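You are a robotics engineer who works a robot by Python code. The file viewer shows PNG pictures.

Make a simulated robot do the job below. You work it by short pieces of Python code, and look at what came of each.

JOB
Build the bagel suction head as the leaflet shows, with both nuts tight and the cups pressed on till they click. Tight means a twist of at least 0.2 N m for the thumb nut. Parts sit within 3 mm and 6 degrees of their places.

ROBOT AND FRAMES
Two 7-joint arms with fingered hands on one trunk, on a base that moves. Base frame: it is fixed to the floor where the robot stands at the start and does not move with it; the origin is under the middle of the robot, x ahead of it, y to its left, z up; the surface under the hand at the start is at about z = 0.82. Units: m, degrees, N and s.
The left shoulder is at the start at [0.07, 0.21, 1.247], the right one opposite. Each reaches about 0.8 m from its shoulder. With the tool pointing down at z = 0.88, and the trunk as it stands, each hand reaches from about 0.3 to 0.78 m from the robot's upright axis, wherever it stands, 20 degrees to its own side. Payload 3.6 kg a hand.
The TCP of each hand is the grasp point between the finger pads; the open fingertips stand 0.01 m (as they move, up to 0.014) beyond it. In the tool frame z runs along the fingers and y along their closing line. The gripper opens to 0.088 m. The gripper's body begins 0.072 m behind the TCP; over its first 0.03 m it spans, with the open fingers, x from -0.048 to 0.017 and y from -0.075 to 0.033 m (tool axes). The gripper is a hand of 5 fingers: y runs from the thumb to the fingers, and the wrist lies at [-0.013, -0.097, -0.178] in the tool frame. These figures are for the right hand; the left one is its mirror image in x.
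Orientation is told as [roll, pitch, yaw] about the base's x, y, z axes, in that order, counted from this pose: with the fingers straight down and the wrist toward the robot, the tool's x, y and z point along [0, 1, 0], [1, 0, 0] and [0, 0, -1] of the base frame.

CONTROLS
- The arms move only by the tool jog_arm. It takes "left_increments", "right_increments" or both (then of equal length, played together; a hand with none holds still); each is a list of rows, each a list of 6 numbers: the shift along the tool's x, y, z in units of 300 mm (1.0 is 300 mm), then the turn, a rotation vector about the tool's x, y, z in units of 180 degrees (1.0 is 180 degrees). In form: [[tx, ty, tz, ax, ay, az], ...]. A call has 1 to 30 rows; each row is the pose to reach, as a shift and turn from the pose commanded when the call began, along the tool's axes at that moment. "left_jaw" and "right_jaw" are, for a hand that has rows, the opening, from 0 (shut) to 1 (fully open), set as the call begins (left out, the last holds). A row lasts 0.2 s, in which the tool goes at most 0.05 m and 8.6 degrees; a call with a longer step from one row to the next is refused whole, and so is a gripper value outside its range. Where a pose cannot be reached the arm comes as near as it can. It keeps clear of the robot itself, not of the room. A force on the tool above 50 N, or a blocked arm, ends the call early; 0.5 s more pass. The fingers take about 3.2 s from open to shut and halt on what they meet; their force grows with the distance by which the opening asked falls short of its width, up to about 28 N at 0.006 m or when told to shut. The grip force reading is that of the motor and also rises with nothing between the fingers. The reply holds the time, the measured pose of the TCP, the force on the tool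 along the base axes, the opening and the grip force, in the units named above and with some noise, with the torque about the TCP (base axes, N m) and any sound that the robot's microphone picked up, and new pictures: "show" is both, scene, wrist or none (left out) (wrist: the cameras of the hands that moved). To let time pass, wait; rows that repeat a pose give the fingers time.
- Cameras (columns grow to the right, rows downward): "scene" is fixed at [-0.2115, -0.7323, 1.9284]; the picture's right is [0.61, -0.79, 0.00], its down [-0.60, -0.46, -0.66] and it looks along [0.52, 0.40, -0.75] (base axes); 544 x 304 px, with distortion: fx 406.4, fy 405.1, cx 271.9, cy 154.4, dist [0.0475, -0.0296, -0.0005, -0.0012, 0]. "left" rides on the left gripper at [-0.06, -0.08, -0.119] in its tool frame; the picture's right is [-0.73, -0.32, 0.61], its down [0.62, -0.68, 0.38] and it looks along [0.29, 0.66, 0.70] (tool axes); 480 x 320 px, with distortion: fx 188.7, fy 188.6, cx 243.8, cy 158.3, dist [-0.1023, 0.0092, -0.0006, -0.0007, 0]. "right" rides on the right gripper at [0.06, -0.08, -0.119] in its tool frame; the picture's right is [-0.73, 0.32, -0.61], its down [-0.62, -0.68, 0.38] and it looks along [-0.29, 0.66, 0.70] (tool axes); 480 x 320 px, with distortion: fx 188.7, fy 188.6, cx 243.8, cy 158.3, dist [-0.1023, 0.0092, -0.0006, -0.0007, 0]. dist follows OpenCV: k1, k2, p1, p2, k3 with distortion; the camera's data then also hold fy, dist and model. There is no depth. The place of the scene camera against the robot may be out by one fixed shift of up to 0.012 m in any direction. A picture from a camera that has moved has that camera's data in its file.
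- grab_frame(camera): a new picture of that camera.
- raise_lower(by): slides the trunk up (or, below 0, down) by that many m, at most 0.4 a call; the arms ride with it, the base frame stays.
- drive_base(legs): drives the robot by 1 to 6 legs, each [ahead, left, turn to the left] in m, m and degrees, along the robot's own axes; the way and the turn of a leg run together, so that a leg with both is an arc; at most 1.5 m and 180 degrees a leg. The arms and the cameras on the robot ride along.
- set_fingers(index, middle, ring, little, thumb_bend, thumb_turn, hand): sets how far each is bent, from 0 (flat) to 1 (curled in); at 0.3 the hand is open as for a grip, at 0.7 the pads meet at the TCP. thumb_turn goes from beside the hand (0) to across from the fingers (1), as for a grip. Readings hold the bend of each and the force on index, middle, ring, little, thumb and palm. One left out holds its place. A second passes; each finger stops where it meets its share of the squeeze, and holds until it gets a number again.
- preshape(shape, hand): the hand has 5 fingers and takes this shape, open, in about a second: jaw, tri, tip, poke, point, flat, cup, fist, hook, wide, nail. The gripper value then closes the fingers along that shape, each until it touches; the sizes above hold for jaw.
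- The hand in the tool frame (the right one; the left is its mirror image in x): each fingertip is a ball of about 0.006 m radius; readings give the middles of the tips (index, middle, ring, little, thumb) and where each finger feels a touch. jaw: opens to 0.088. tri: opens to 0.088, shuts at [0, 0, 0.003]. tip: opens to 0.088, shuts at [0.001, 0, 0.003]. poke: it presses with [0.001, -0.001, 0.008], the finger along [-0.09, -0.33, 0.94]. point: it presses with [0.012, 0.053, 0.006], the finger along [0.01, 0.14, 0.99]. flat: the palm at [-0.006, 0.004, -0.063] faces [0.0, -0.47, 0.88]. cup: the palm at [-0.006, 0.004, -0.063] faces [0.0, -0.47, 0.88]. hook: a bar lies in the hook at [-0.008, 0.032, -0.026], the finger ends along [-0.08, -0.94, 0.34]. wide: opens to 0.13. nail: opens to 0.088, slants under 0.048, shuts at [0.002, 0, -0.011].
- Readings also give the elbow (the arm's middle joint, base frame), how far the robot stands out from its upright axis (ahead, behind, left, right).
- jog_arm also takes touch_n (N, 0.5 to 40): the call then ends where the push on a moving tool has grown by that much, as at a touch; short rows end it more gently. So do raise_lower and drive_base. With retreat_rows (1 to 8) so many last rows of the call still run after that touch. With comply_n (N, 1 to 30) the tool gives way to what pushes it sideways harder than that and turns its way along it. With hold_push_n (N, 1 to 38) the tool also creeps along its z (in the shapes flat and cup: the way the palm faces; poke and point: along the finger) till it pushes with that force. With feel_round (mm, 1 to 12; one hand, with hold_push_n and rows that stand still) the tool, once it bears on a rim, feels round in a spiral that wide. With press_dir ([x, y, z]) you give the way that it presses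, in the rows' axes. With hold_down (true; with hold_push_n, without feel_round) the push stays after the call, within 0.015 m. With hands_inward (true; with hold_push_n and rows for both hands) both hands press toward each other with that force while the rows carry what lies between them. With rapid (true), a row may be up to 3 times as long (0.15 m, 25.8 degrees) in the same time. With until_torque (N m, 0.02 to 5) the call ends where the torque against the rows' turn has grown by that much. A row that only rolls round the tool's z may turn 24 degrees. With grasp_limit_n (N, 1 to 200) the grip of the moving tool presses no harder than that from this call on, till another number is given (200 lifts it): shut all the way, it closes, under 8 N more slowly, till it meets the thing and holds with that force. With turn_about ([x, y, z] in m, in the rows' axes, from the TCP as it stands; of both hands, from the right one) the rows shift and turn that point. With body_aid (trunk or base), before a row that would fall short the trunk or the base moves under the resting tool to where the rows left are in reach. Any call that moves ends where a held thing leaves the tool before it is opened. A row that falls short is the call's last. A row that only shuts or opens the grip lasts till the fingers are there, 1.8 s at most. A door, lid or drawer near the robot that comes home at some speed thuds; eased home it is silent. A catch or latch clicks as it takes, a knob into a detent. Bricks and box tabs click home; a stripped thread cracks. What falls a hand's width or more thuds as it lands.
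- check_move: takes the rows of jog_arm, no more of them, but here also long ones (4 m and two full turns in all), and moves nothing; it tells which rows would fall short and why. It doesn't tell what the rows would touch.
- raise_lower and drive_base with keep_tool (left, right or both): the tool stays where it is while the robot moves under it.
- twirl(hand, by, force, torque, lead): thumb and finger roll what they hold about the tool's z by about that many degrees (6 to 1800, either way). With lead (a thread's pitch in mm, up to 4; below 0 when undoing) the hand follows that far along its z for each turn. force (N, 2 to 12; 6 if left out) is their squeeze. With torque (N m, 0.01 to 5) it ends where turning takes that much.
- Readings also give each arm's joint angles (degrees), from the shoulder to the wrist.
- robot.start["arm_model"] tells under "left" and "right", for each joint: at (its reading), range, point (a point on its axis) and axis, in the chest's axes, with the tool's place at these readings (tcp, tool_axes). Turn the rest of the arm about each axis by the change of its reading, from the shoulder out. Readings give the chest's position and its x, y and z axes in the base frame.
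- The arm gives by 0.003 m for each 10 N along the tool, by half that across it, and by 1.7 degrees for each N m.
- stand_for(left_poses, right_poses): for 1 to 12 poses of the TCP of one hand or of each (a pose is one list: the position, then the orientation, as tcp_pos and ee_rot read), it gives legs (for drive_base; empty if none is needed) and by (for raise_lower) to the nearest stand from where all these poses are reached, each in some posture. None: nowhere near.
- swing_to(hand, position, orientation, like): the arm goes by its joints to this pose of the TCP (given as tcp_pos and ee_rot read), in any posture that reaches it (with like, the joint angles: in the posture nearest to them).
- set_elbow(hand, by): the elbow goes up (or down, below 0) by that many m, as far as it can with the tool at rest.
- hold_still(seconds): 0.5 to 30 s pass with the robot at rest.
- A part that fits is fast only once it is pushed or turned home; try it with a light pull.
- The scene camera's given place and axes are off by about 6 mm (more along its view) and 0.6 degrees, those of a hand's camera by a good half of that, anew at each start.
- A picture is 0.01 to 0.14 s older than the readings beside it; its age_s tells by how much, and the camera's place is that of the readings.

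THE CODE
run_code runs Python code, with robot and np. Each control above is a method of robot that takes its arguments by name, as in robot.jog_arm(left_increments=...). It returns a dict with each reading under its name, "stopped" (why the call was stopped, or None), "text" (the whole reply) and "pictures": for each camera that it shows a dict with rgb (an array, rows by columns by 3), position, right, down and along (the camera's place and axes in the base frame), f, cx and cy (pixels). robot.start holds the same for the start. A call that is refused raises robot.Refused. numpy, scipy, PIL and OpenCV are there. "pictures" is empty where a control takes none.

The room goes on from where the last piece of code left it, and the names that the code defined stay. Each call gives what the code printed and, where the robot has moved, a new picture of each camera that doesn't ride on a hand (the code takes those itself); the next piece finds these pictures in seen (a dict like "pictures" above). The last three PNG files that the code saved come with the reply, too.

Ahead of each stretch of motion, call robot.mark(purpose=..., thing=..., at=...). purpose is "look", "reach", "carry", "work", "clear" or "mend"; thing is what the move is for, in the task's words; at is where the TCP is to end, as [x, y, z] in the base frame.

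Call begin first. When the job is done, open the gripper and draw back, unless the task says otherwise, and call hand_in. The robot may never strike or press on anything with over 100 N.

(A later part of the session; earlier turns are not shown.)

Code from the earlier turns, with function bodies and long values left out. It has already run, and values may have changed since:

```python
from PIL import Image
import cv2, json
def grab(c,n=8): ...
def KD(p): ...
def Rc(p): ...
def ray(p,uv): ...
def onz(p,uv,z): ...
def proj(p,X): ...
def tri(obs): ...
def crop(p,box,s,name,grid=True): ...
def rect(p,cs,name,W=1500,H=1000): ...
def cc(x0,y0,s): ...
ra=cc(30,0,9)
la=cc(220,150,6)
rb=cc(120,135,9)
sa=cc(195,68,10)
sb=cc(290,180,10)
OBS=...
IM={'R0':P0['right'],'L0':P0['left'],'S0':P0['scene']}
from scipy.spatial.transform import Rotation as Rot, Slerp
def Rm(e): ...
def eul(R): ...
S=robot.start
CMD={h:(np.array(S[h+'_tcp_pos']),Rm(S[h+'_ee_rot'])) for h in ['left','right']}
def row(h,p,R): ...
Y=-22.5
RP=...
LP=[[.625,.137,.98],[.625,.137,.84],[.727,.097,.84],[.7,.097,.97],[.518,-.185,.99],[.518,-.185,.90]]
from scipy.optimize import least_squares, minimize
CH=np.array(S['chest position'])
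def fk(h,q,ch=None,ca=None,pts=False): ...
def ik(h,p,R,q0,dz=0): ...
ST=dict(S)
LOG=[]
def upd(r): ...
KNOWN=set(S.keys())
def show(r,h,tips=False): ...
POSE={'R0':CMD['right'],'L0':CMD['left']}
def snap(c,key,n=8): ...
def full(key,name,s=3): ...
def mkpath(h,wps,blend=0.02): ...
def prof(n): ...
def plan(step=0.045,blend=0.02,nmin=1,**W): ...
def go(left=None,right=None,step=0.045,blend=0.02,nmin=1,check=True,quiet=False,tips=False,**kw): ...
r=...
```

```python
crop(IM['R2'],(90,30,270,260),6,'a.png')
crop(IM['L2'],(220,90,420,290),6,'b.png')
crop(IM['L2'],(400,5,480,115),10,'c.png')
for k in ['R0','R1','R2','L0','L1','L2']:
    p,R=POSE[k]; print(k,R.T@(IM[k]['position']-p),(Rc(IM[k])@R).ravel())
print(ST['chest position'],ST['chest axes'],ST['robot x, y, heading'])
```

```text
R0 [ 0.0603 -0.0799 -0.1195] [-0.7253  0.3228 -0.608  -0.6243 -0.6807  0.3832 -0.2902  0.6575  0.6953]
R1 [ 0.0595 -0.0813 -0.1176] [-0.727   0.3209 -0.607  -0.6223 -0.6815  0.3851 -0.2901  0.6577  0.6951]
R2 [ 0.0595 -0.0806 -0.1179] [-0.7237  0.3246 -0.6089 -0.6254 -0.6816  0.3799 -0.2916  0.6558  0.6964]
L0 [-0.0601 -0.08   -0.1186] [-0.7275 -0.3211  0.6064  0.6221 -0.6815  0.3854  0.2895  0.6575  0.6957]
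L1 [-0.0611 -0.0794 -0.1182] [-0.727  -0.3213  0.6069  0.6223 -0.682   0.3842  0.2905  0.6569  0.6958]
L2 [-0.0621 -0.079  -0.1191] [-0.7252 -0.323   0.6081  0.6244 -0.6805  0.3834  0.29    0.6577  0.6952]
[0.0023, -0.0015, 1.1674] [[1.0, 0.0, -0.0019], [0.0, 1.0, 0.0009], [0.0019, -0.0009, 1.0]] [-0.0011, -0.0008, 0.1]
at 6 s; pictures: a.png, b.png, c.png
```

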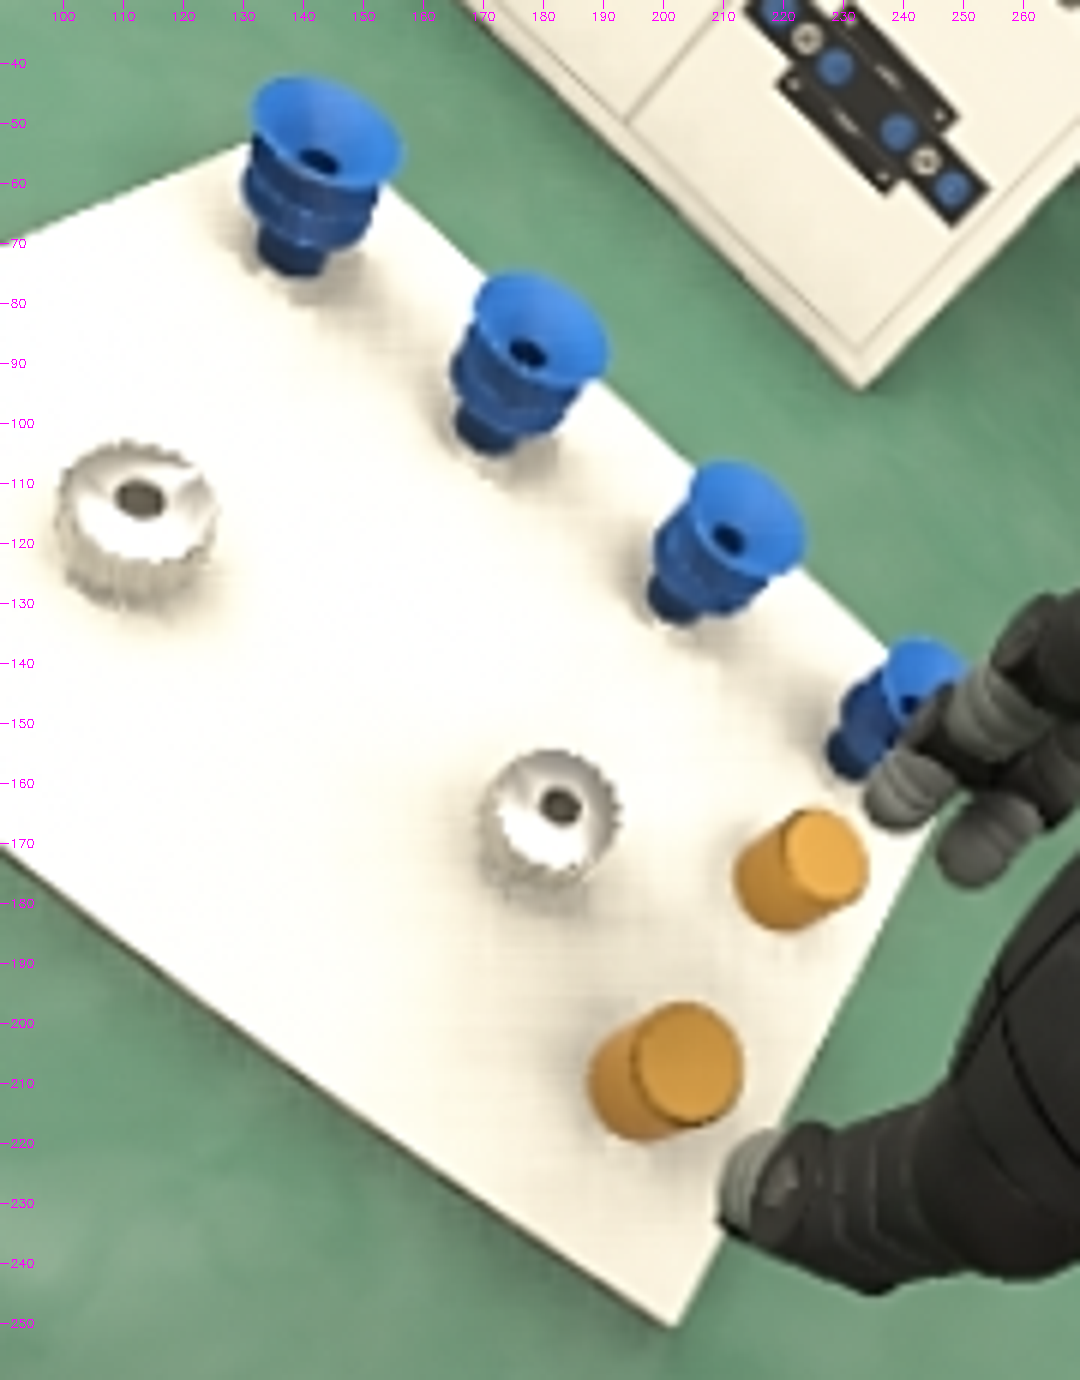

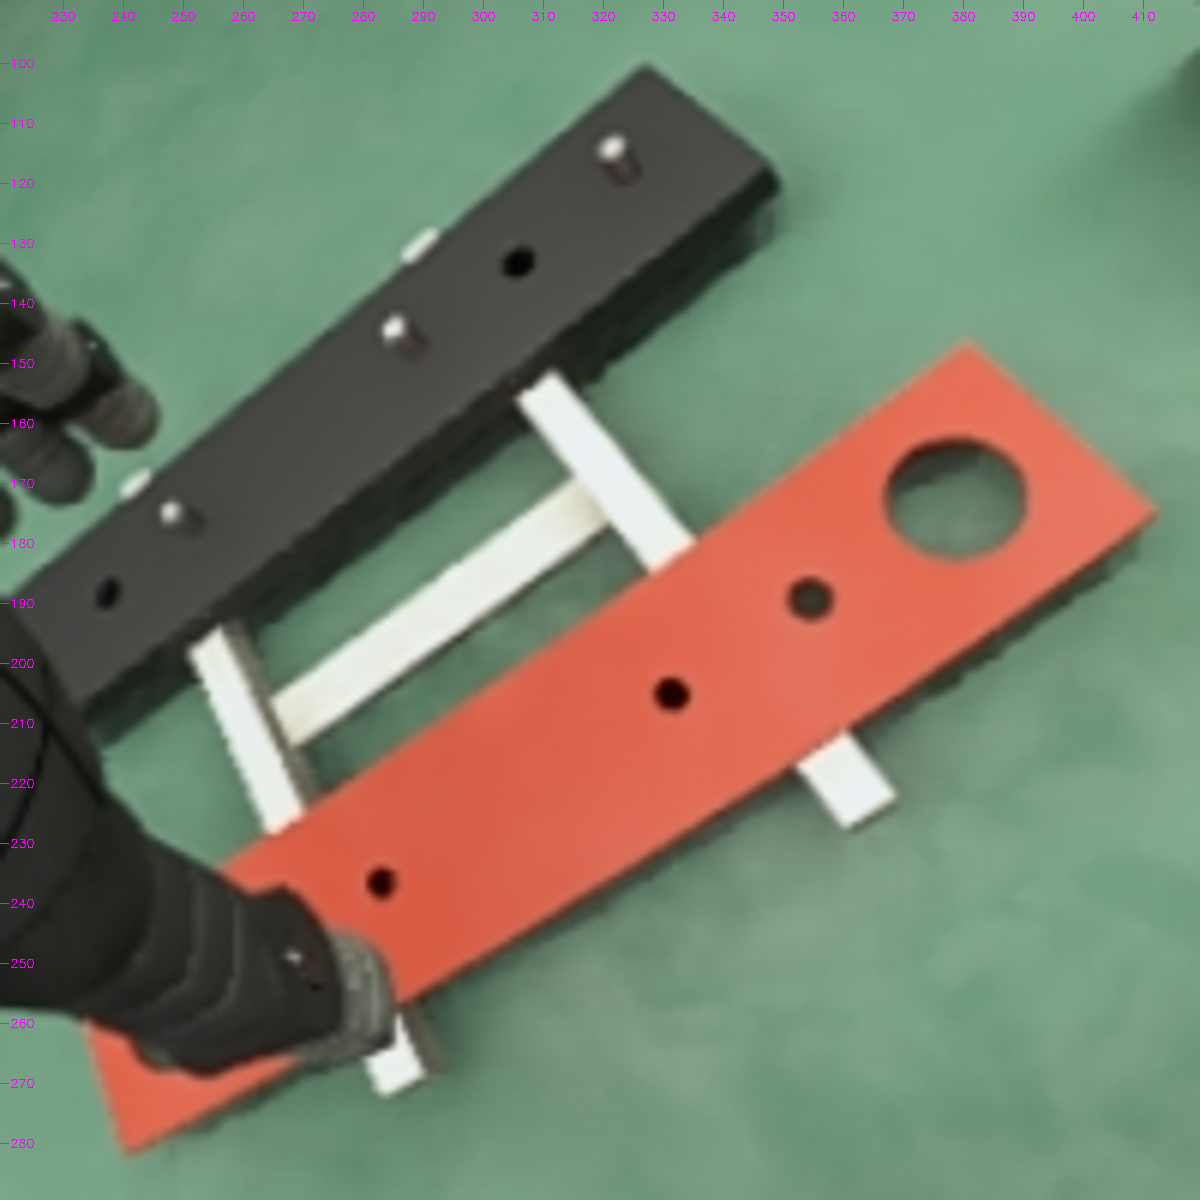

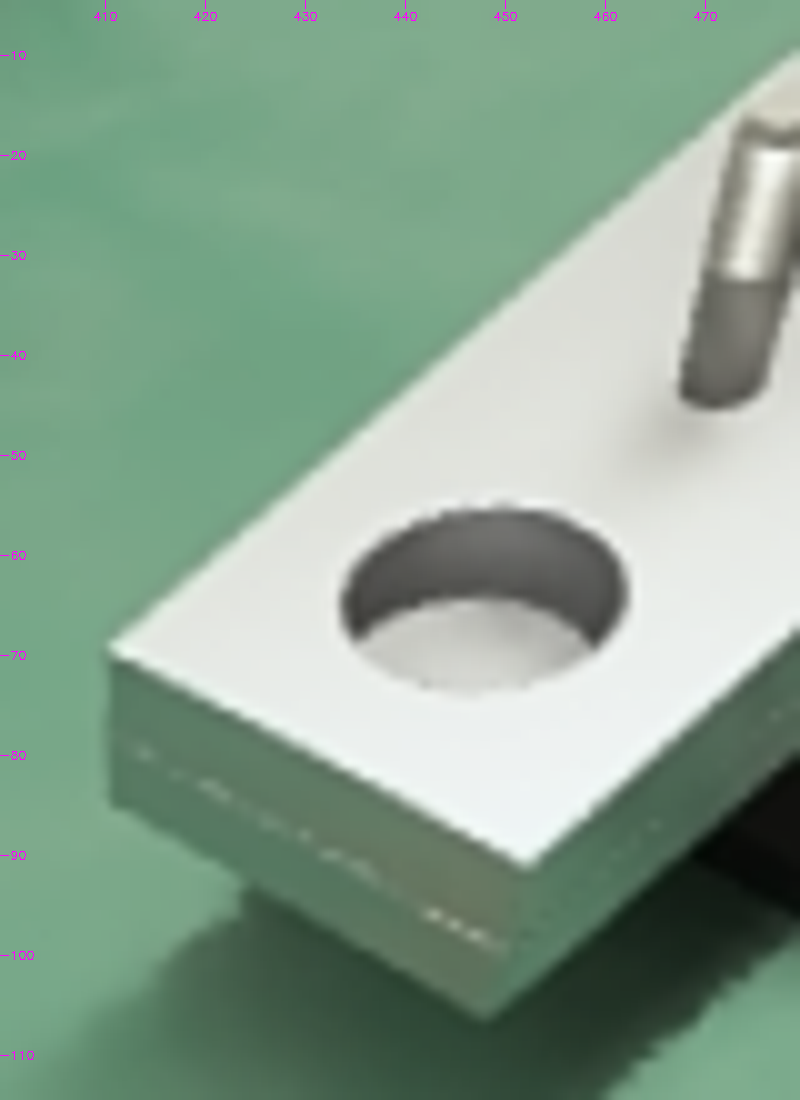

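```python
crop(IM['R1'],(60,0,260,250),5,'a.png')
crop(IM['L1'],(220,140,480,250),6,'b.png')
crop(IM['S2'],(240,115,320,220),10,'c.png')
```

```text
at 6 s; pictures: a.png, b.png, c.png
```

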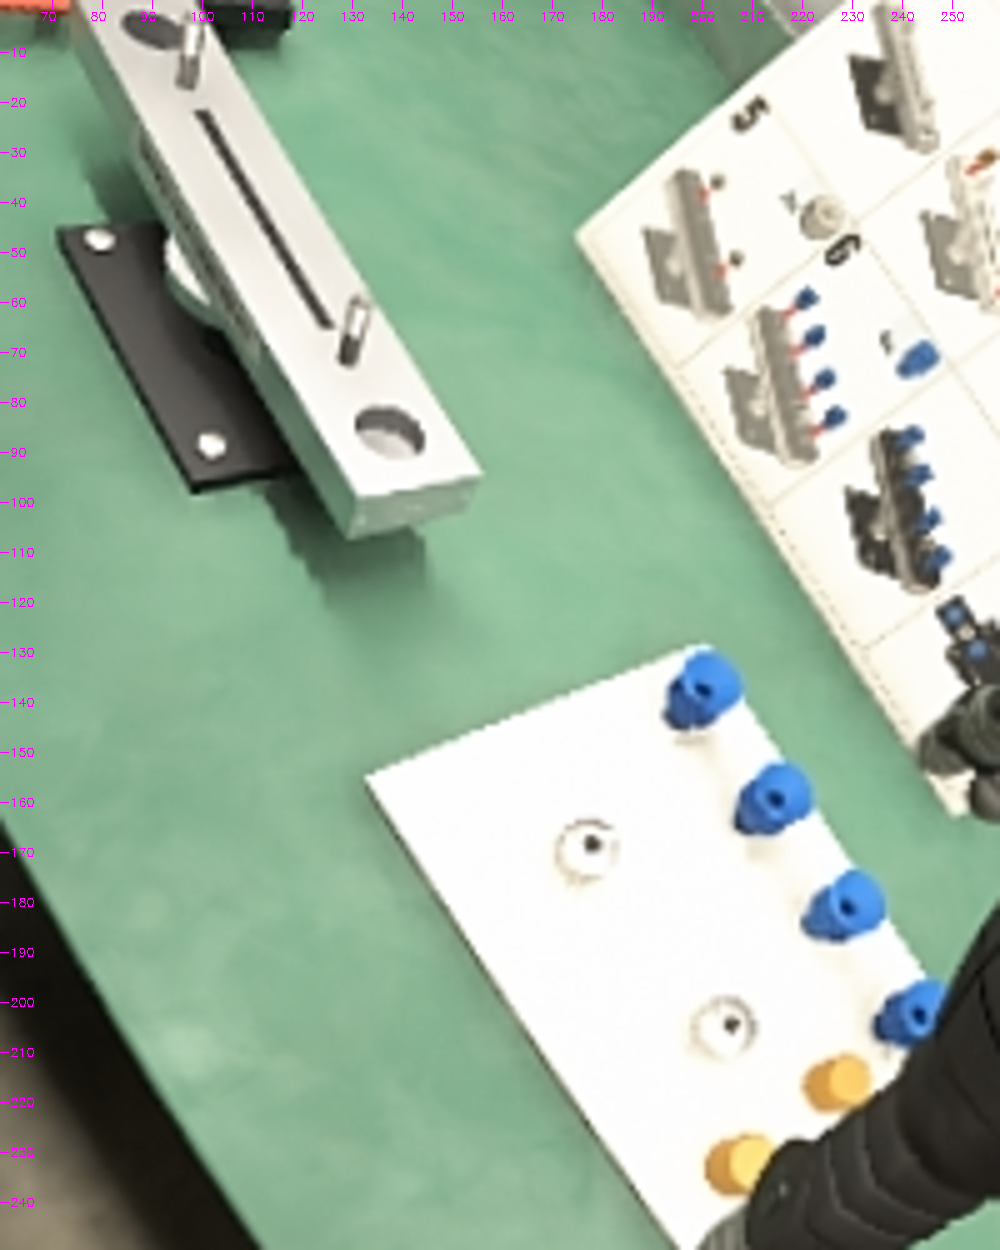

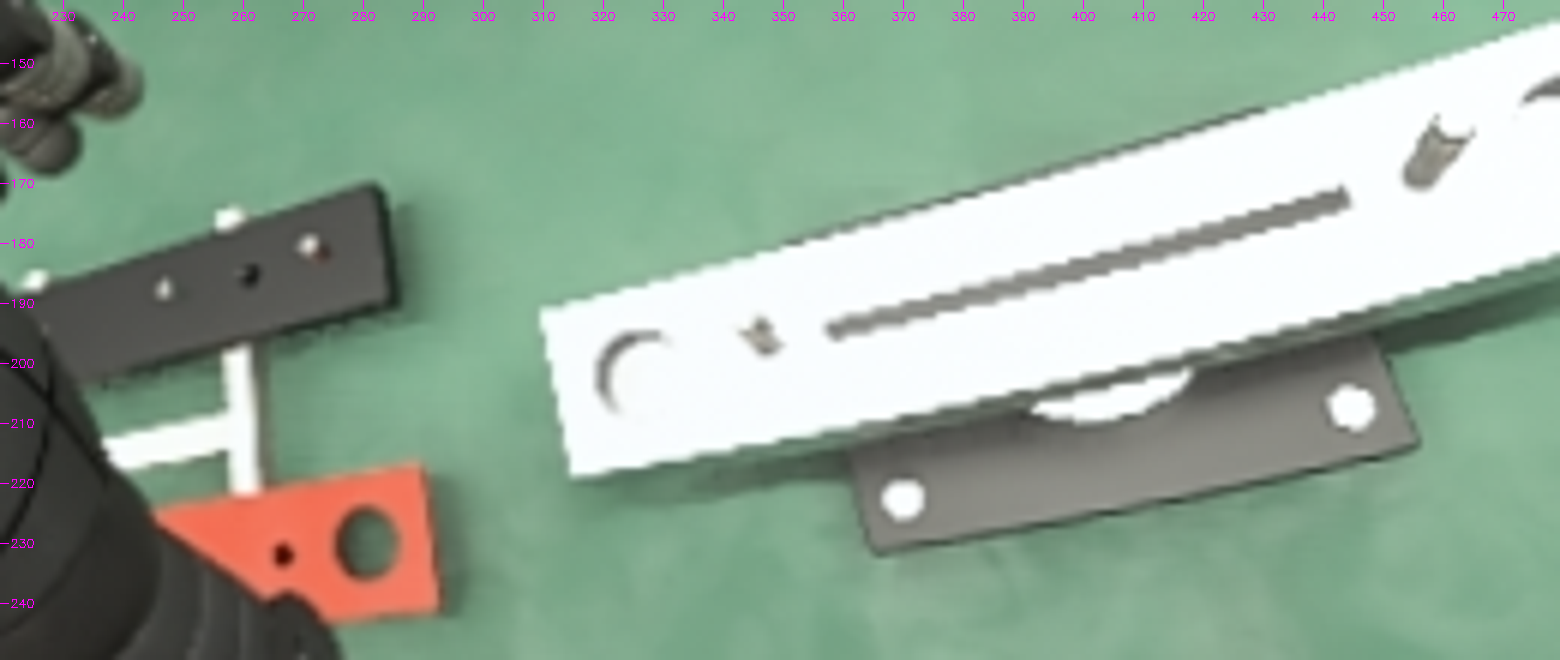

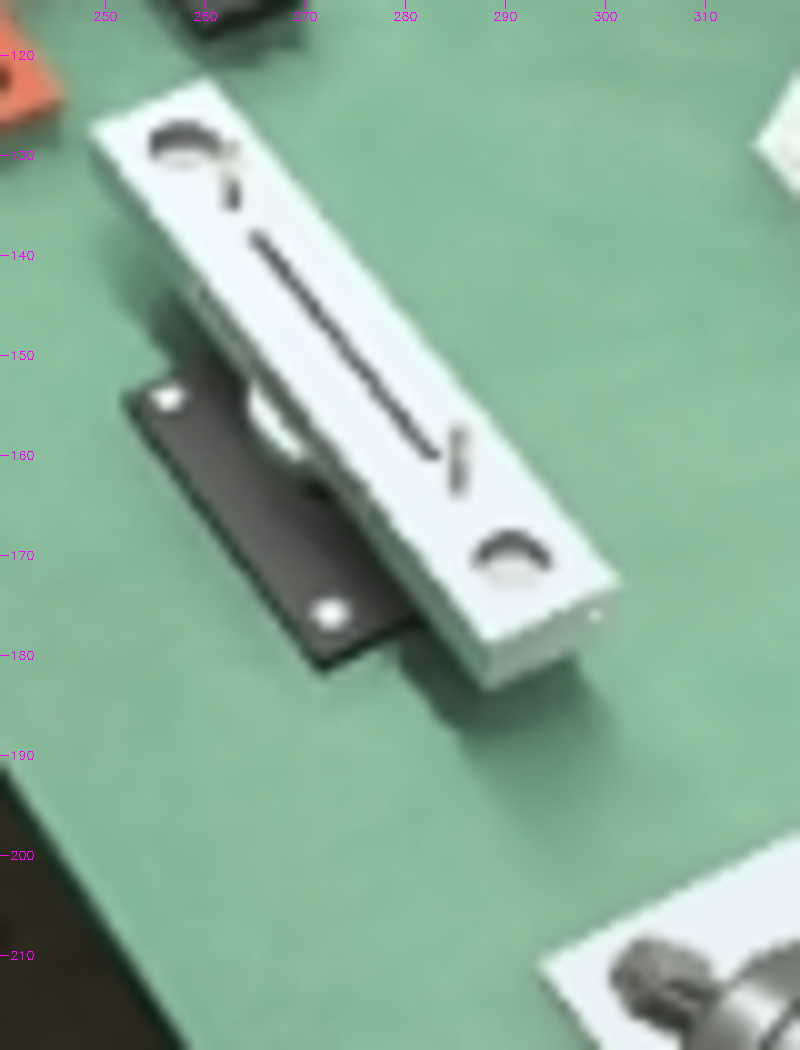

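```python
for k in ['R0','R1','L0','L1']: print(k,IM[k]['position'],IM[k]['right'],IM[k]['along'])
r2=cc(90,30,6); l2=cc(220,90,6); l2b=cc(400,5,10); r1=cc(60,0,5); l1=cc(220,140,6); s2=cc(240,115,10); f3=cc(0,0,3)
def add(key,f,**pts):
    for n,xy in pts.items():
        OBS[n]=[o for o in OBS.get(n,[]) if o[0]!=key]+[(key,f(*xy))]
add('R2',r2,nut1=(141,498),nut2=(561,806),fil1=(689,1063),fil2=(826,856),cup1=(327,131),cup2=(541,329),cup3=(748,518),matNR=(674,1329),leafBR=(860,389))
add('R2',f3,matNL=(53,323))
add('R0',rb,matNL=(62,312),leafBR=(1038,341))
add('S0',sb,leafBR=(994,304))
add('L2',l2,gBigR=(956,499),gStudR=(810,599),gAirR=(672,694),gAirL=(381,883),pStudR=(518,262),pStudL=(108,594),pNip4=(611,148),pNip3=(393,328),pNip2=(170,512),gFR=(967,340),gNR=(1159,512),gNL=(126,1158),pFR=(646,63))
add('L2',l2b,bodyFL=(105,649),bodyNL=(528,867),pockL=(485,598),studLb=(722,385))
add('R1',r1,boltL=(100,239),boltR=(211,445),pockR=(390,432),bodyFR=(483,474),bodyNR=(358,498),slotL=(201,111),slotR=(328,327),nut1=(593,844),nut2=(732,1024),cup1=(713,677),cup2=(785,790),cup3=(858,899),fil2=(849,1080),matNL=(364,777),leafBL=(574,235),studRb=(349,358),studRt=(361,303))
add('R0',ra,bodyNR=(861,1106),gNR=(198,266),pFR=(754,233))
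add('L1',l1,bodyFL=(539,311),bodyNL=(571,478),slotL=(826,332),slotR=(1349,196),boltL=(903,499),boltR=(1351,408),gBigR=(367,543),gStudR=(283,555),pStudR=(250,274),pNip4=(308,244),pNip3=(164,289),gFR=(423,461),gNR=(441,612),studRt=(1456,124),studRb=(1420,174))
add('L1',f3,leafBL=(1002,345))
add('L0',f3,leafBL=(1024,394)); add('L2',f3,leafBL=(1060,98))
add('L0',la,pNip3=(263,275),pNip2=(131,309),pStudL=(95,327),gFR=(507,432),gNR=(526,563))
add('S0',s2,bodyFR=(621,580),bodyNR=(492,642),pockR=(512,559),slotR=(435,459),matNL=(538,965),leafBL=(753,145),studRb=(458,490),studRt=(459,428))
add('S0',sa,gAirL=(254,324),gStudL=(216,272),gBigL=(178,225),pStudL=(455,167),pNip3=(586,305),pNip2=(493,189),pNip1=(417,97),gFR=(516,569),gNR=(398,617),gNL=(100,213),pFR=(761,447))
MT={'right':np.array([.06,-.08,-.1187]),'left':np.array([-.06,-.08,-.1187])}
def ortho(M):
    u,_,v=np.linalg.svd(M); return u@v
Mx=np.diag([-1.,1,1])
MRr=ortho(sum(Rc(IM[k])@POSE[k][1] for k in['R0','R1','R2'])+sum(Mx@Rc(IM[k])@POSE[k][1]@Mx for k in['L0','L1','L2']))
MR={'right':MRr,'left':Mx@MRr@Mx}; print(MRr)
CAMOF={'R':'right','L':'left','S':'scene'}
def toolpose(p,h):
    R=ortho(Rc(p)).T@MR[h]; return p['position']-R@MT[h],R
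for k in ['R0','R1','R2','L0','L1','L2']:
    p,R=toolpose(IM[k],CAMOF[k[0]]); print(k,p,eul(R),POSE[k][0],eul(POSE[k][1]))
CAL={c:np.zeros(6) for c in['right','left','scene']}; DP={}
def corr(p,x):
    R=ortho(Rc(p)); q=dict(p); q['position']=p['position']+R.T@x[:3]
    R2=Rot.from_rotvec(x[3:]).as_matrix().T@R; q['right'],q['down'],q['along']=R2; return q
def cam(k): return corr(IM[k],CAL[CAMOF[k[0]]]+DP.get(k,0))
TIPS=[('R2',[0.0068,0.0298,0.0033],r2(897,798)),('R2',[-0.0068,0.0299,0.003],r2(969,855)),
      ('L2',[-0.005,0.0428,0.0032],l2(128,418)),('L2',[0.0092,0.0428,0.0033],l2(63,474))]
for k,t,uv in TIPS:
    p,R=toolpose(IM[k],CAMOF[k[0]]); print(k,proj(IM[k],p+R@t),uv)
SAMEZ=[['bodyNL','bodyFL','bodyFR','bodyNR','pockL','pockR','slotL','slotR','studLb','studRb'],['nut1','nut2'],['fil1','fil2'],['cup1','cup2','cup3','cup4'],['matNR','matFR','matFL','matNL'],['gBigR','gStudR','gAirR','gAirL','gFR','gNR','gNL'],['boltL','boltR'],['pNip4','pNip3','pNip2'],['pStudR','pStudL','pFR']]
def BA(sp=0.0003,sr=0.05,verbose=True):
    names=[n for n in OBS if len(OBS[n])>=2]; keys=sorted({k for n in names for k,_ in OBS[n]}|{t[0] for t in TIPS})
    hk=[k for k in keys if k[0]!='S']
    X0=np.array([tri([(cam(k),uv) for k,uv in OBS[n]])[0] for n in names])
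    per={k:[(i,uv) for i,n in enumerate(names) for kk,uv in OBS[n] if kk==k] for k in keys}
    cs=['right','left','scene']; o=18+6*len(hk)
    sg=np.array([0.7 if n.startswith(('leaf','stud','mat')) else 0.35 for n in names])
    def f(x):
        X=x[o:].reshape(-1,3); res=[]; C={}
        for k in keys:
            j=cs.index(CAMOF[k[0]]); c=x[6*j:6*j+6]; C[k]=corr(IM[k],c)
            if k in hk: c=c+x[18+6*hk.index(k):24+6*hk.index(k)]
            if per[k]:
                ii=[i for i,_ in per[k]]
                res.append(((proj(corr(IM[k],c),X[ii])-np.array([uv for _,uv in per[k]]))/sg[ii,None]).ravel())
        for k,t,uv in TIPS:
            p,R=toolpose(IM[k],CAMOF[k[0]]); res.append((proj(C[k],p+R@t)[0]-uv)/0.7)
        res.append(x[:18]/np.r_[[.003]*3,[.006]*3,[.003]*3,[.006]*3,[.01]*3,[.01]*3])
        res.append(x[18:o]/np.tile([sp]*3+[np.radians(sr)]*3,len(hk)))
        for g in SAMEZ:
            z=np.array([X[names.index(n),2] for n in g if n in names]); res.append((z-z.mean())/0.0003)
        return np.concatenate(res)
    s=least_squares(f,np.r_[np.concatenate([CAL[c] for c in cs]),np.zeros(o-18),X0.ravel()],loss='soft_l1',f_scale=1.5,x_scale=0.001,max_nfev=40)
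    cov=np.linalg.inv(s.jac.T@s.jac); sd=np.sqrt(np.diag(cov))
    for j,c in enumerate(cs):
        CAL[c]=s.x[6*j:6*j+6]; print(c,CAL[c][:3]*1000,np.degrees(CAL[c][3:]),'sd',sd[6*j:6*j+3]*1000)
    for j,k in enumerate(hk): DP[k]=s.x[18+6*j:24+6*j]
    print('rms',np.sqrt(np.mean(s.fun**2)))
    for i,n in enumerate(names):
        PT[n]=s.x[o+3*i:o+3*i+3]
        if verbose: print(n,PT[n],(sd[o+3*i:o+3*i+3]*1000).round(1),[(k,round(float(np.linalg.norm(proj(cam(k),PT[n])[0]-uv)),1)) for k,uv in OBS[n]])
PT={}
BA()
```

```text
R0 [ 0.2356 -0.4138  1.2772] [ 0.3239 -0.7264  0.6062] [ 0.6563 -0.289  -0.697 ]
R1 [ 0.2343 -0.4152  1.1971] [ 0.322  -0.7281  0.6052] [ 0.6565 -0.2889 -0.6968]
L0 [ 0.4519 -0.1191  1.3083] [-0.3222 -0.7264 -0.6071] [ 0.6563  0.2907 -0.6963]
L1 [ 0.4522 -0.1193  1.2274] [-0.3224 -0.7259 -0.6076] [ 0.6557  0.2917 -0.6964]
[[-0.726   0.3223 -0.6075]
 [-0.6235 -0.6813  0.3835]
 [-0.2903  0.6572  0.6956]]
R0 [ 0.3155 -0.4736  1.1583] [0.0648 0.094  0.0475] [ 0.3153 -0.4739  1.1575] [ 0.1  0.1 -0. ]
R1 [ 0.3142 -0.4749  1.0782] [ 0.1714  0.0343 -0.0575] [ 0.3154 -0.4745  1.0793] [ 0.1  0.1 -0. ]
R2 [ 0.3497 -0.5563  0.9248] [  0.1281   0.144  -19.8344] [ 0.3507 -0.5559  0.9256] [  0.3   0.  -19.9]
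L0 [ 0.5317 -0.0591  1.1895] [-0.0151  0.0518  0.0498] [ 0.5317 -0.0588  1.1897] [ 0.1  0.1 -0. ]
L1 [ 0.5319 -0.0591  1.1086] [0.0467 0.0934 0.0699] [ 0.5314 -0.058   1.1092] [ 0.1  0.1 -0. ]
L2 [0.6245 0.1365 0.9809] [ -0.0672  -0.0179 -22.3646] [0.6243 0.1389 0.9804] [ -0.1   0.  -22.3]
R2 [[243.6725 163.9291]] (239.0, 162.5)
R2 [[254.4608 172.6683]] (251.0, 172.0)
L2 [[238.1345 155.5774]] (240.83333333333334, 159.16666666666669)
L2 [[227.8578 164.6652]] (230.0, 168.5)
right [3.9856 1.2762 0.043 ] [ 0.1107 -0.0469  0.0352] sd [0.6991 0.6228 1.1968]
left [-2.7212 -3.1304  8.0985] [0.0181 0.0088 0.0287] sd [0.6556 0.6214 1.9481]
scene [-1.0438  1.0399 -2.9414] [-0.2554  0.3174  0.0442] sd [5.0248 4.818  3.3487]
rms 0.41299119493121755
bodyNL [ 0.555  -0.0492  0.8964] [1.3 0.7 1.4] [('R0', 0.4), ('L0', 0.3), ('S0', 0.3), ('L2', 0.1), ('L1', 0.0)]
bodyFL [ 0.6012 -0.0678  0.8964] [1.3 0.7 1.4] [('R0', 0.3), ('L0', 0.4), ('S0', 0.5), ('L2', 0.1), ('L1', 0.1)]
bodyFR [ 0.499  -0.3177  0.8964] [1.3 0.7 1.4] [('R0', 0.3), ('L0', 0.1), ('R1', 0.3), ('S0', 0.1)]
pockL [ 0.5683 -0.0813  0.8964] [1.3 0.7 1.4] [('R0', 0.1), ('L0', 0.0), ('S0', 0.3), ('L2', 0.1)]
pockR [ 0.4847 -0.2848  0.8964] [1.3 0.7 1.4] [('R0', 0.1), ('L0', 0.2), ('R1', 0.2), ('S0', 0.1)]
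slotL [ 0.5498 -0.1282  0.8964] [1.3 0.7 1.4] [('R0', 0.0), ('L0', 0.1), ('S0', 0.1), ('R1', 0.2), ('L1', 0.3)]
slotR [ 0.5043 -0.2385  0.8966] [1.3 0.7 1.4] [('R0', 0.3), ('L0', 0.4), ('R1', 0.2), ('L1', 0.2), ('S0', 0.3)]
boltL [ 0.5144 -0.1168  0.8339] [1.3 0.8 1.7] [('R0', 0.1), ('L0', 0.1), ('S0', 0.2), ('R1', 0.1), ('L1', 0.1)]
boltR [ 0.471  -0.222   0.8339] [1.3 0.7 1.7] [('R0', 0.1), ('L0', 0.3), ('S0', 0.2), ('R1', 0.1), ('L1', 0.2)]
gBigR [0.5908 0.0386 0.8391] [1.4 0.7 1.6] [('R0', 0.2), ('L0', 0.4), ('S0', 0.1), ('L2', 0.2), ('L1', 0.1)]
gStudR [0.6044 0.071  0.8391] [1.4 0.7 1.6] [('R0', 0.1), ('L0', 0.2), ('S0', 0.1), ('L2', 0.1), ('L1', 0.1)]
gAirR [0.6175 0.1033 0.8391] [1.4 0.8 1.6] [('R0', 0.2), ('L0', 0.2), ('S0', 0.1), ('L2', 0.2)]
pStudR [0.7058 0.0293 0.8495] [1.5 0.8 1.6] [('R0', 0.1), ('L0', 0.2), ('S0', 0.1), ('L2', 0.0), ('L1', 0.2)]
pNip4 [ 0.6926 -0.0029  0.8616] [1.5 0.7 1.7] [('R0', 0.2), ('L0', 0.1), ('S0', 0.1), ('L2', 0.1), ('L1', 0.1)]
studLb [ 0.5554 -0.1138  0.8965] [1.4 1.  1.4] [('R0', 0.0), ('L0', 0.6), ('S0', 0.4), ('L2', 0.3)]
studRb [ 0.4989 -0.2532  0.8965] [1.4 0.8 1.4] [('R0', 0.4), ('L0', 0.5), ('R1', 0.3), ('L1', 0.2), ('S0', 0.2)]
studLt [ 0.5544 -0.1148  0.9272] [1.8 1.2 2.7] [('R0', 0.2), ('L0', 0.1), ('S0', 0.3)]
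studRt [ 0.4984 -0.253   0.9264] [1.4 0.8 1.8] [('R0', 0.2), ('L0', 0.2), ('R1', 0.5), ('L1', 0.4), ('S0', 0.3)]
nut1 [ 0.4274 -0.442   0.8467] [1.6 0.7 2.4] [('R0', 0.4), ('S0', 0.2), ('R2', 0.1), ('R1', 0.3)]
nut2 [ 0.3987 -0.5306  0.8467] [1.5 0.9 2.4] [('R0', 0.2), ('S0', 0.2), ('R2', 0.1), ('R1', 0.2)]
fil1 [ 0.3547 -0.5647  0.8507] [1.1 1.  1.9] [('R0', 0.1), ('S0', 0.1), ('R2', 0.1)]
fil2 [ 0.4071 -0.5888  0.8508] [1.3 1.1 1.9] [('R0', 0.2), ('S0', 0.1), ('R2', 0.2), ('R1', 0.4)]
cup1 [ 0.5196 -0.4386  0.865 ] [1.8 0.7 1.8] [('R0', 0.3), ('S0', 0.1), ('R2', 0.2), ('R1', 0.6)]
cup2 [ 0.4966 -0.4943  0.865 ] [1.7 0.8 1.8] [('R0', 0.1), ('S0', 0.0), ('R2', 0.1), ('R1', 0.2)]
cup3 [ 0.4743 -0.55    0.8651] [1.6 0.9 1.8] [('R0', 0.1), ('S0', 0.1), ('R2', 0.1), ('R1', 0.2)]
cup4 [ 0.4507 -0.6054  0.8651] [1.6 1.2 1.8] [('R0', 0.1), ('S0', 0.1)]
matNR [ 0.31   -0.5809  0.8272] [1.2 1.4 2.4] [('R0', 0.1), ('S0', 0.2), ('R2', 0.1)]
matFR [ 0.478  -0.6487  0.8272] [2.4 1.9 2.4] [('R0', 0.3), ('S0', 0.3)]
matFL [ 0.5684 -0.4262  0.8272] [2.8 1.7 2.5] [('R0', 0.3), ('S0', 0.3)]
leafBR [ 0.5942 -0.5979  0.8225] [4.  1.8 3.9] [('R2', 0.4), ('R0', 0.5), ('S0', 0.2)]
matNL [ 0.4014 -0.3584  0.8272] [1.5 1.2 2.4] [('R2', 0.3), ('R0', 0.3), ('R1', 0.3), ('S0', 0.2)]
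gAirL [0.6482 0.1774 0.8391] [1.5 0.9 1.6] [('L2', 0.0), ('S0', 0.0)]
pStudL [0.7625 0.1676 0.8495] [1.6 1.  1.7] [('L2', 0.0), ('L0', 0.1), ('S0', 0.1)]
pNip3 [0.719  0.062  0.8616] [1.5 0.8 1.7] [('L2', 0.2), ('L1', 0.2), ('L0', 0.3), ('S0', 0.1)]
pNip2 [0.7494 0.1358 0.8616] [1.6 0.9 1.7] [('L2', 0.1), ('L0', 0.1), ('S0', 0.3)]
gFR [0.6047 0.0054 0.839 ] [1.4 0.7 1.6] [('L2', 0.2), ('L1', 0.1), ('L0', 0.3), ('S0', 0.1)]
gNR [0.5577 0.0248 0.839 ] [1.3 0.7 1.5] [('L2', 0.4), ('R0', 0.3), ('L1', 0.3), ('L0', 0.3), ('S0', 0.2)]
gNL [0.6603 0.2747 0.839 ] [1.6 1.2 1.6] [('L2', 0.1), ('S0', 0.3)]
pFR [ 0.7056 -0.0348  0.8495] [1.5 0.8 1.6] [('L2', 0.0), ('R0', 0.1), ('S0', 0.0)]
bodyNR [ 0.4528 -0.2992  0.8964] [1.3 0.8 1.4] [('R1', 0.5), ('R0', 0.4), ('S0', 0.2)]
leafBL [ 0.7539 -0.2104  0.8252] [1.9 1.2 2.2] [('R1', 0.2), ('L1', 0.6), ('L0', 0.2), ('L2', 0.4), ('S0', 0.3)]
at 6 s; pictures: none, as the robot has not moved
```

```python
def circ(c,r,n=60,R=np.eye(3)):
    t=np.linspace(0,2*np.pi,n); return np.array(c)+r*np.c_[np.cos(t),np.sin(t),0*t]@R.T
def over(k,box,s,name,curves=(),pts=(),p=None,gamma=1.0):
    p=cam(k) if p is None else p
    if gamma!=1: p=dict(p); p['rgb']=(255*(p['rgb']/255.)**gamma).astype(np.uint8)
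    crop(p,box,s,name); a=np.array(Image.open(name)); cols=[(255,0,0),(0,255,255),(255,255,0),(255,0,255),(0,255,0)]
    for i,c in enumerate(curves):
        uv=(proj(p,c)-box[:2]+.5)*s; cv2.polylines(a,[np.int32(uv*8)],False,cols[i%5],1,cv2.LINE_AA,3)
    for X in pts:
        u=(proj(p,X)[0]-box[:2]+.5)*s; cv2.drawMarker(a,(int(u[0]),int(u[1])),(255,0,255),cv2.MARKER_CROSS,12,1)
    Image.fromarray(a).save(name)
def fitc(k,uvs,z,p=None):
    p=cam(k) if p is None else p
    X=np.array([onz(p,uv,z) for uv in uvs])[:,:2]
    s=np.linalg.lstsq(np.c_[2*X,np.ones(len(X))],(X**2).sum(1),rcond=None)[0]; return s[:2],np.sqrt(s[2]+s[:2]@s[:2])
Z=np.array([0,0,1.])
print('pocket',fitc('L2',[l2b(*x) for x in[(341,603),(497,506),(628,592),(465,692),(400,531),(590,532),(595,652),(358,645)]],0.8964))
print('fil',fitc('R2',[r2(*x) for x in[(634,1060),(685,1002),(744,1068),(692,1126)]],0.8507))
print('gbig',fitc('L2',[l2(*x) for x in[(883,500),(958,437),(1028,498),(955,562)]],0.8391))
print('gstud',fitc('L2',[l2(*x) for x in[(787,600),(811,577),(834,599),(810,622)]],0.8391))
print('cup',fitc('R2',[r2(*x) for x in[(250,112),(305,76),(404,150),(345,186)]],0.865))
over('L2',(400,5,480,115),10,'a.png',[circ(PT['pockL'],.012),circ(PT['pockL']-.012*Z,.012),circ(PT['pockL']-.016*Z,.012),circ(PT['studLb'],.004),circ(PT['studLb']+.03*Z,.004)])
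over('R2',(160,100,260,230),9,'b.png',[circ(PT['fil1'],.011),circ(PT['fil1']-.024*Z,.011),circ(PT['nut2']-.004*Z,.015),circ(PT['nut2']-.0195*Z,.015),circ(PT['cup3'],.017),circ(PT['cup3']-.038*Z,.008),circ(PT['cup3']-.02*Z,.014)])
```

```text
pocket (array([ 0.5685, -0.0813]), np.float64(0.012691844850539036))
fil (array([ 0.3547, -0.5649]), np.float64(0.011565047018374217))
gbig (array([0.5909, 0.0386]), np.float64(0.01338241774571429))
gstud (array([0.6043, 0.0708]), np.float64(0.004728594562941336))
cup (array([ 0.5199, -0.4388]), np.float64(0.01583273720081058))
at 6 s; pictures: a.png, b.png
```

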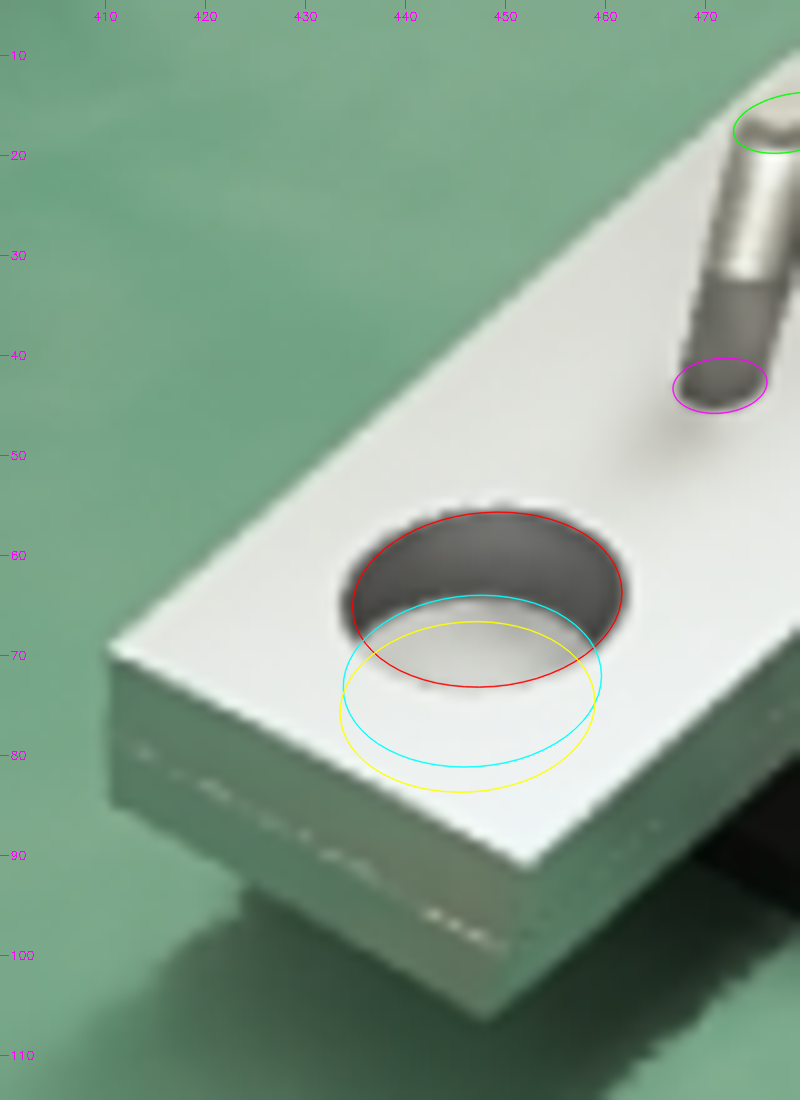

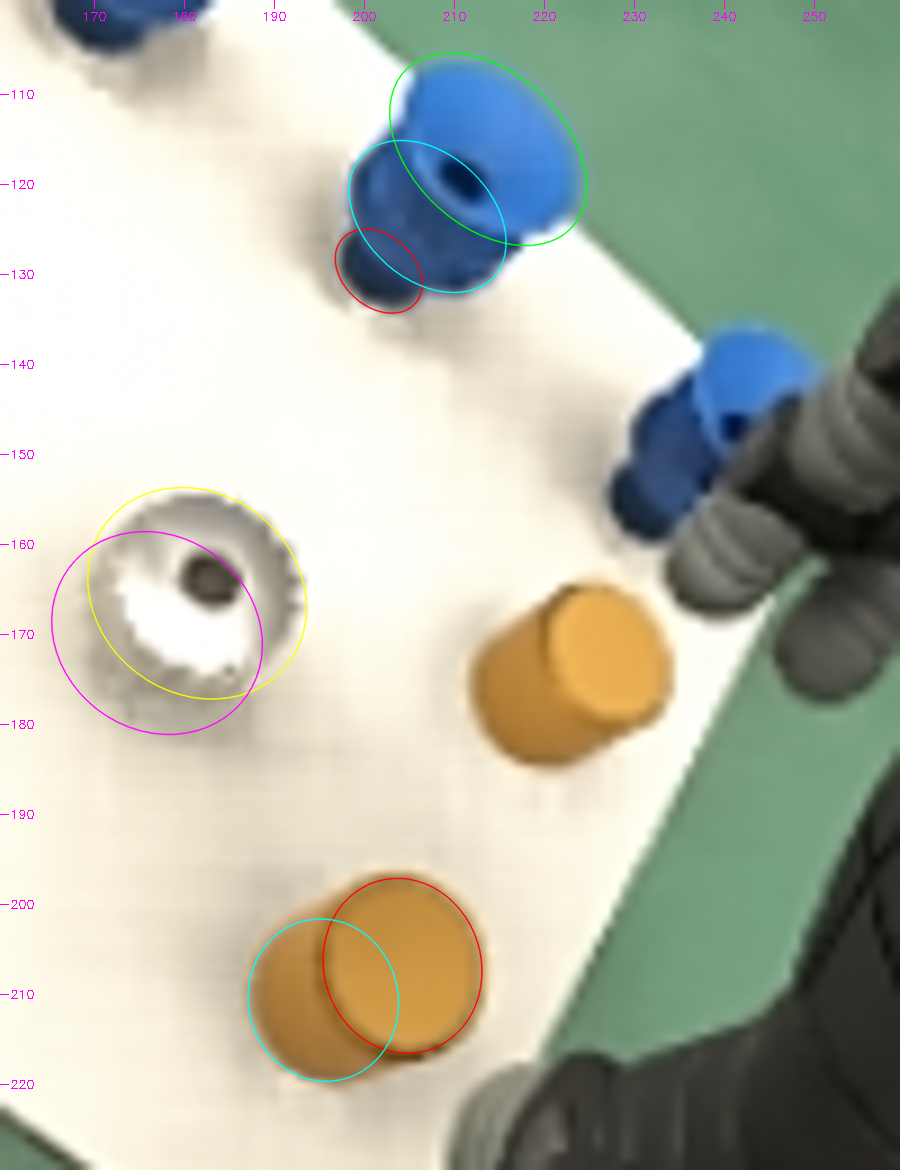

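```python
Rg=Rm([0,0,-20]); g=PT['fil1']-Rg[:,1]*0.0006; g[2]=0.849
robot.mark(purpose='reach',thing='first brass filter',at=g.tolist())
r=go(right=[(g+[0,0,.03],Rg),(g,Rg)],step=0.02,right_jaw=0.45,tips=True)
snap('right','R3')
p,R=toolpose(IM['R3'],'right'); print(p,eul(R),g)
over('R3',(90,0,290,260),5,'a.png',[circ(PT['fil1'],.0118),circ(PT['fil1']-.024*Z,.0118)],[PT[n] for n in['nut1','nut2','fil2','cup1','cup2','cup3','cup4']]+[p+R@t for t in r['right_fingertips']])
crop(IM['R3'],(190,110,290,250),9,'b.png')
```

```text
t 7.7 stopped: None
  right tcp_pos=[0.3556, -0.5652, 0.8498]; ee_rot=[-0.1, -0.3, -19.8]; force=[0.2, 0.3, -0.3]; torque=[-0.02, 0.0, -0.02]; gripper_width=0.0397; gripper_force=0.1; finger forces=[0.0, 0.0, 0.0, 0.0, 0.0, 0.0]; joint angles=[-44.8, 55.1, 43.3, 106.4, 56.4, -53.8, 14.4]; fingertips=[[0.0072, 0.0263, 0.0044], [-0.0068, 0.0253, 0.0027], [-0.0209, -0.0055, -0.0473], [-0.0301, -0.0071, -0.0514], [0.0002, -0.0259, 0.0022]]; bend=[0.52, 0.52, 0.95, 0.96, 0.52, 1.0]
  extra {"right joints allow a turn about the tool's z of": [60.0, -90.0]}
[ 0.3551 -0.5646  0.8497] [ -0.0117  -0.2523 -19.8924] [ 0.3542 -0.5645  0.849 ]
at 8 s; pictures: scene, a.png, b.png
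```

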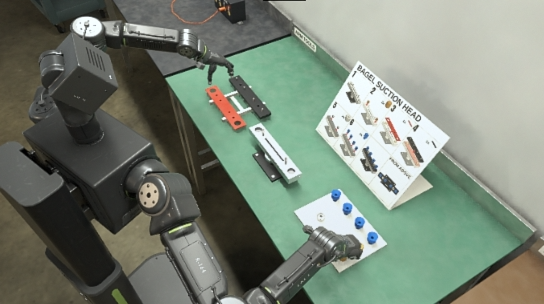

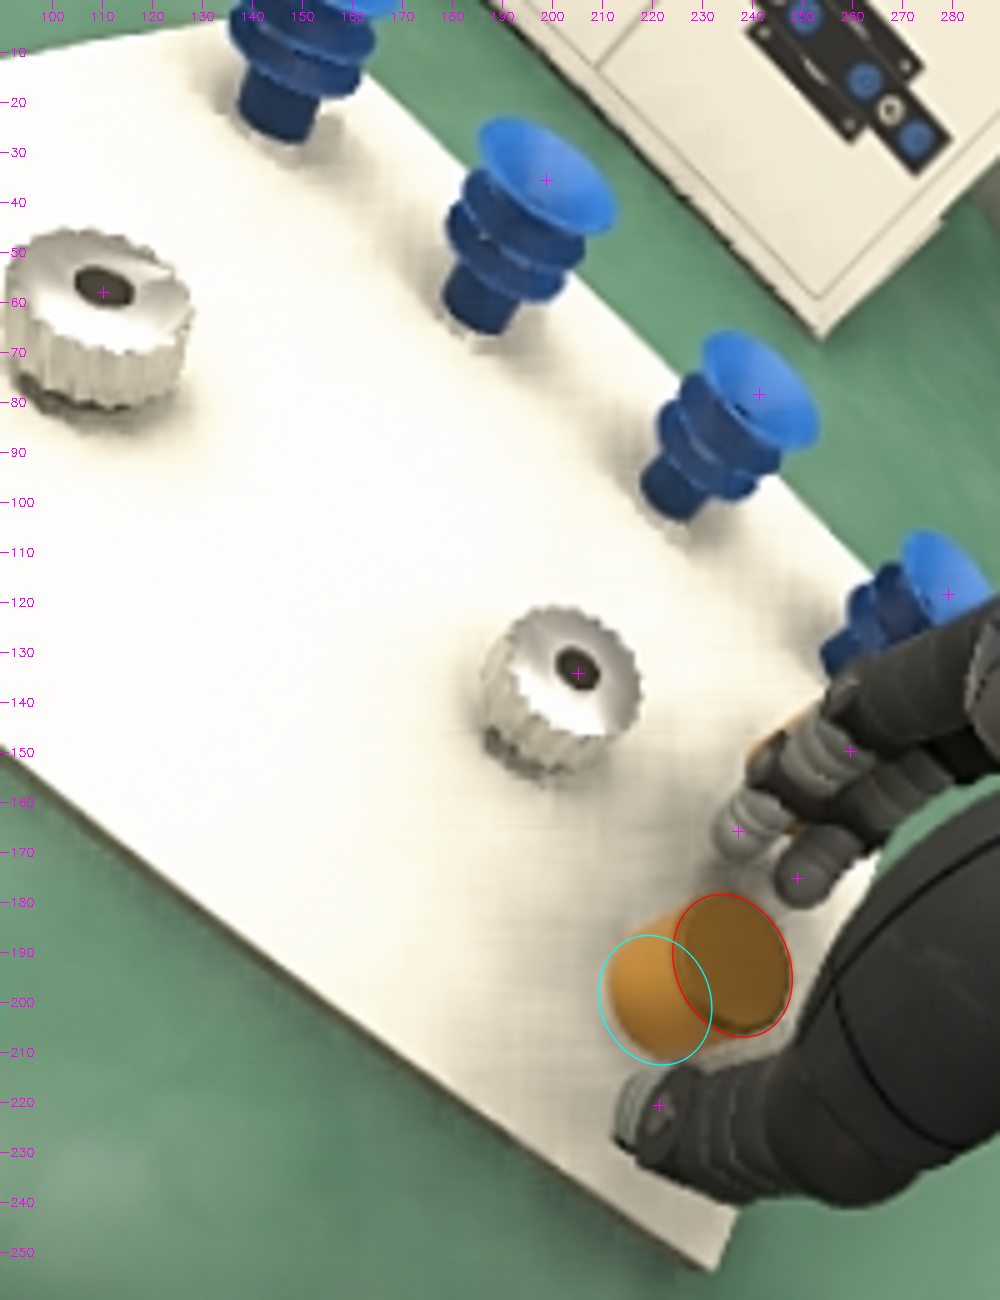

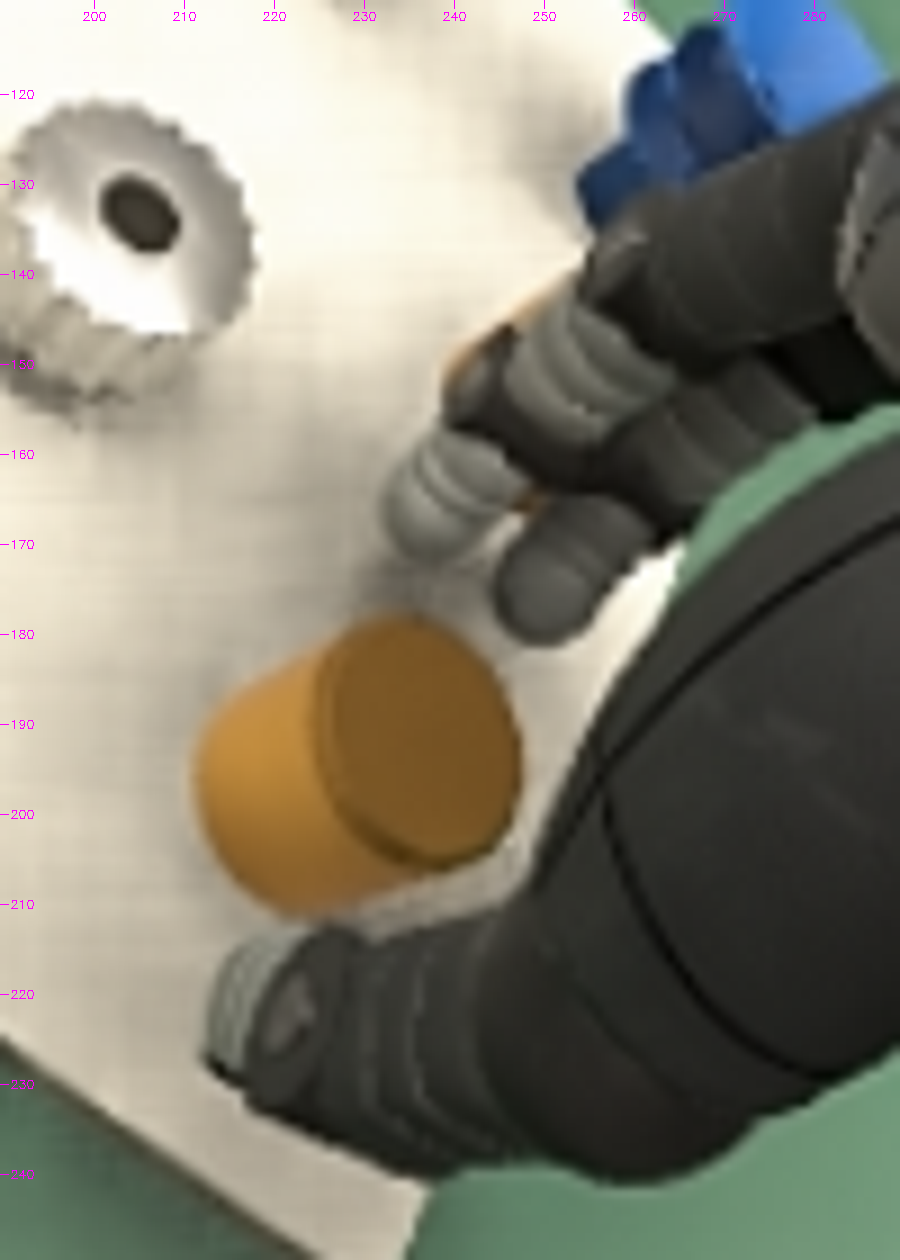

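```python
r3=cc(90,0,5); r3b=cc(190,110,9)
add('R3',r3,nut1=(104,287),nut2=(577,669),cup2=(548,176),cup3=(761,390),matNR=(713,1273),leafBR=(822,338))
add('R3',r3b,fil1=(421,739))
TIPS+= [('R3',[0.0068,0.0257,0.0035],r3b(432,507)),('R3',[-0.0068,0.0257,0.003],r3b(543,593))]
ZR=[0.]*6
def grip(h,v,n=1,tips=True,**kw):
    r=upd(robot.jog_arm(**{h+'_increments':[ZR]*n,h+'_jaw':v},**kw)); show(r,h,tips); return r
r=grip('right',0.0,grasp_limit_n=10)
snap('right','R4'); crop(IM['R4'],(190,110,290,250),9,'b.png')
```

```text
t 9.8 stopped: None
  right tcp_pos=[0.3556, -0.5649, 0.8497]; ee_rot=[0.0, -0.3, -19.8]; force=[0.7, 0.4, 0.1]; torque=[0.04, -0.02, 0.01]; gripper_width=0.0158; gripper_force=7.2; finger forces=[4.3, 2.7, 0.1, 0.0, 7.0, 0.0]; joint angles=[-44.8, 55.1, 43.3, 106.4, 56.3, -53.8, 14.4]; fingertips=[[0.0074, 0.0109, 0.0045], [-0.0073, 0.0142, 0.0028], [-0.0215, -0.0062, -0.0511], [-0.0299, -0.0068, -0.0568], [0.0, -0.017, 0.0022]]; bend=[0.64, 0.63, 0.99, 1.0, 0.61, 1.0]
  extra {'left_mean force': [-0.08, 0.07, 0.07], 'right_mean force': [0.11, 0.01, 0.15], 'right_touch': [[0.0043, 0.0088, 0.0039], [-0.0044, 0.0097, 0.003], None, None, [-0.001, -0.0131, 0.0022]], "right joints allow a turn about the tool's z of": [60.0, -90.0]}
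at 10 s; pictures: scene, b.png
```

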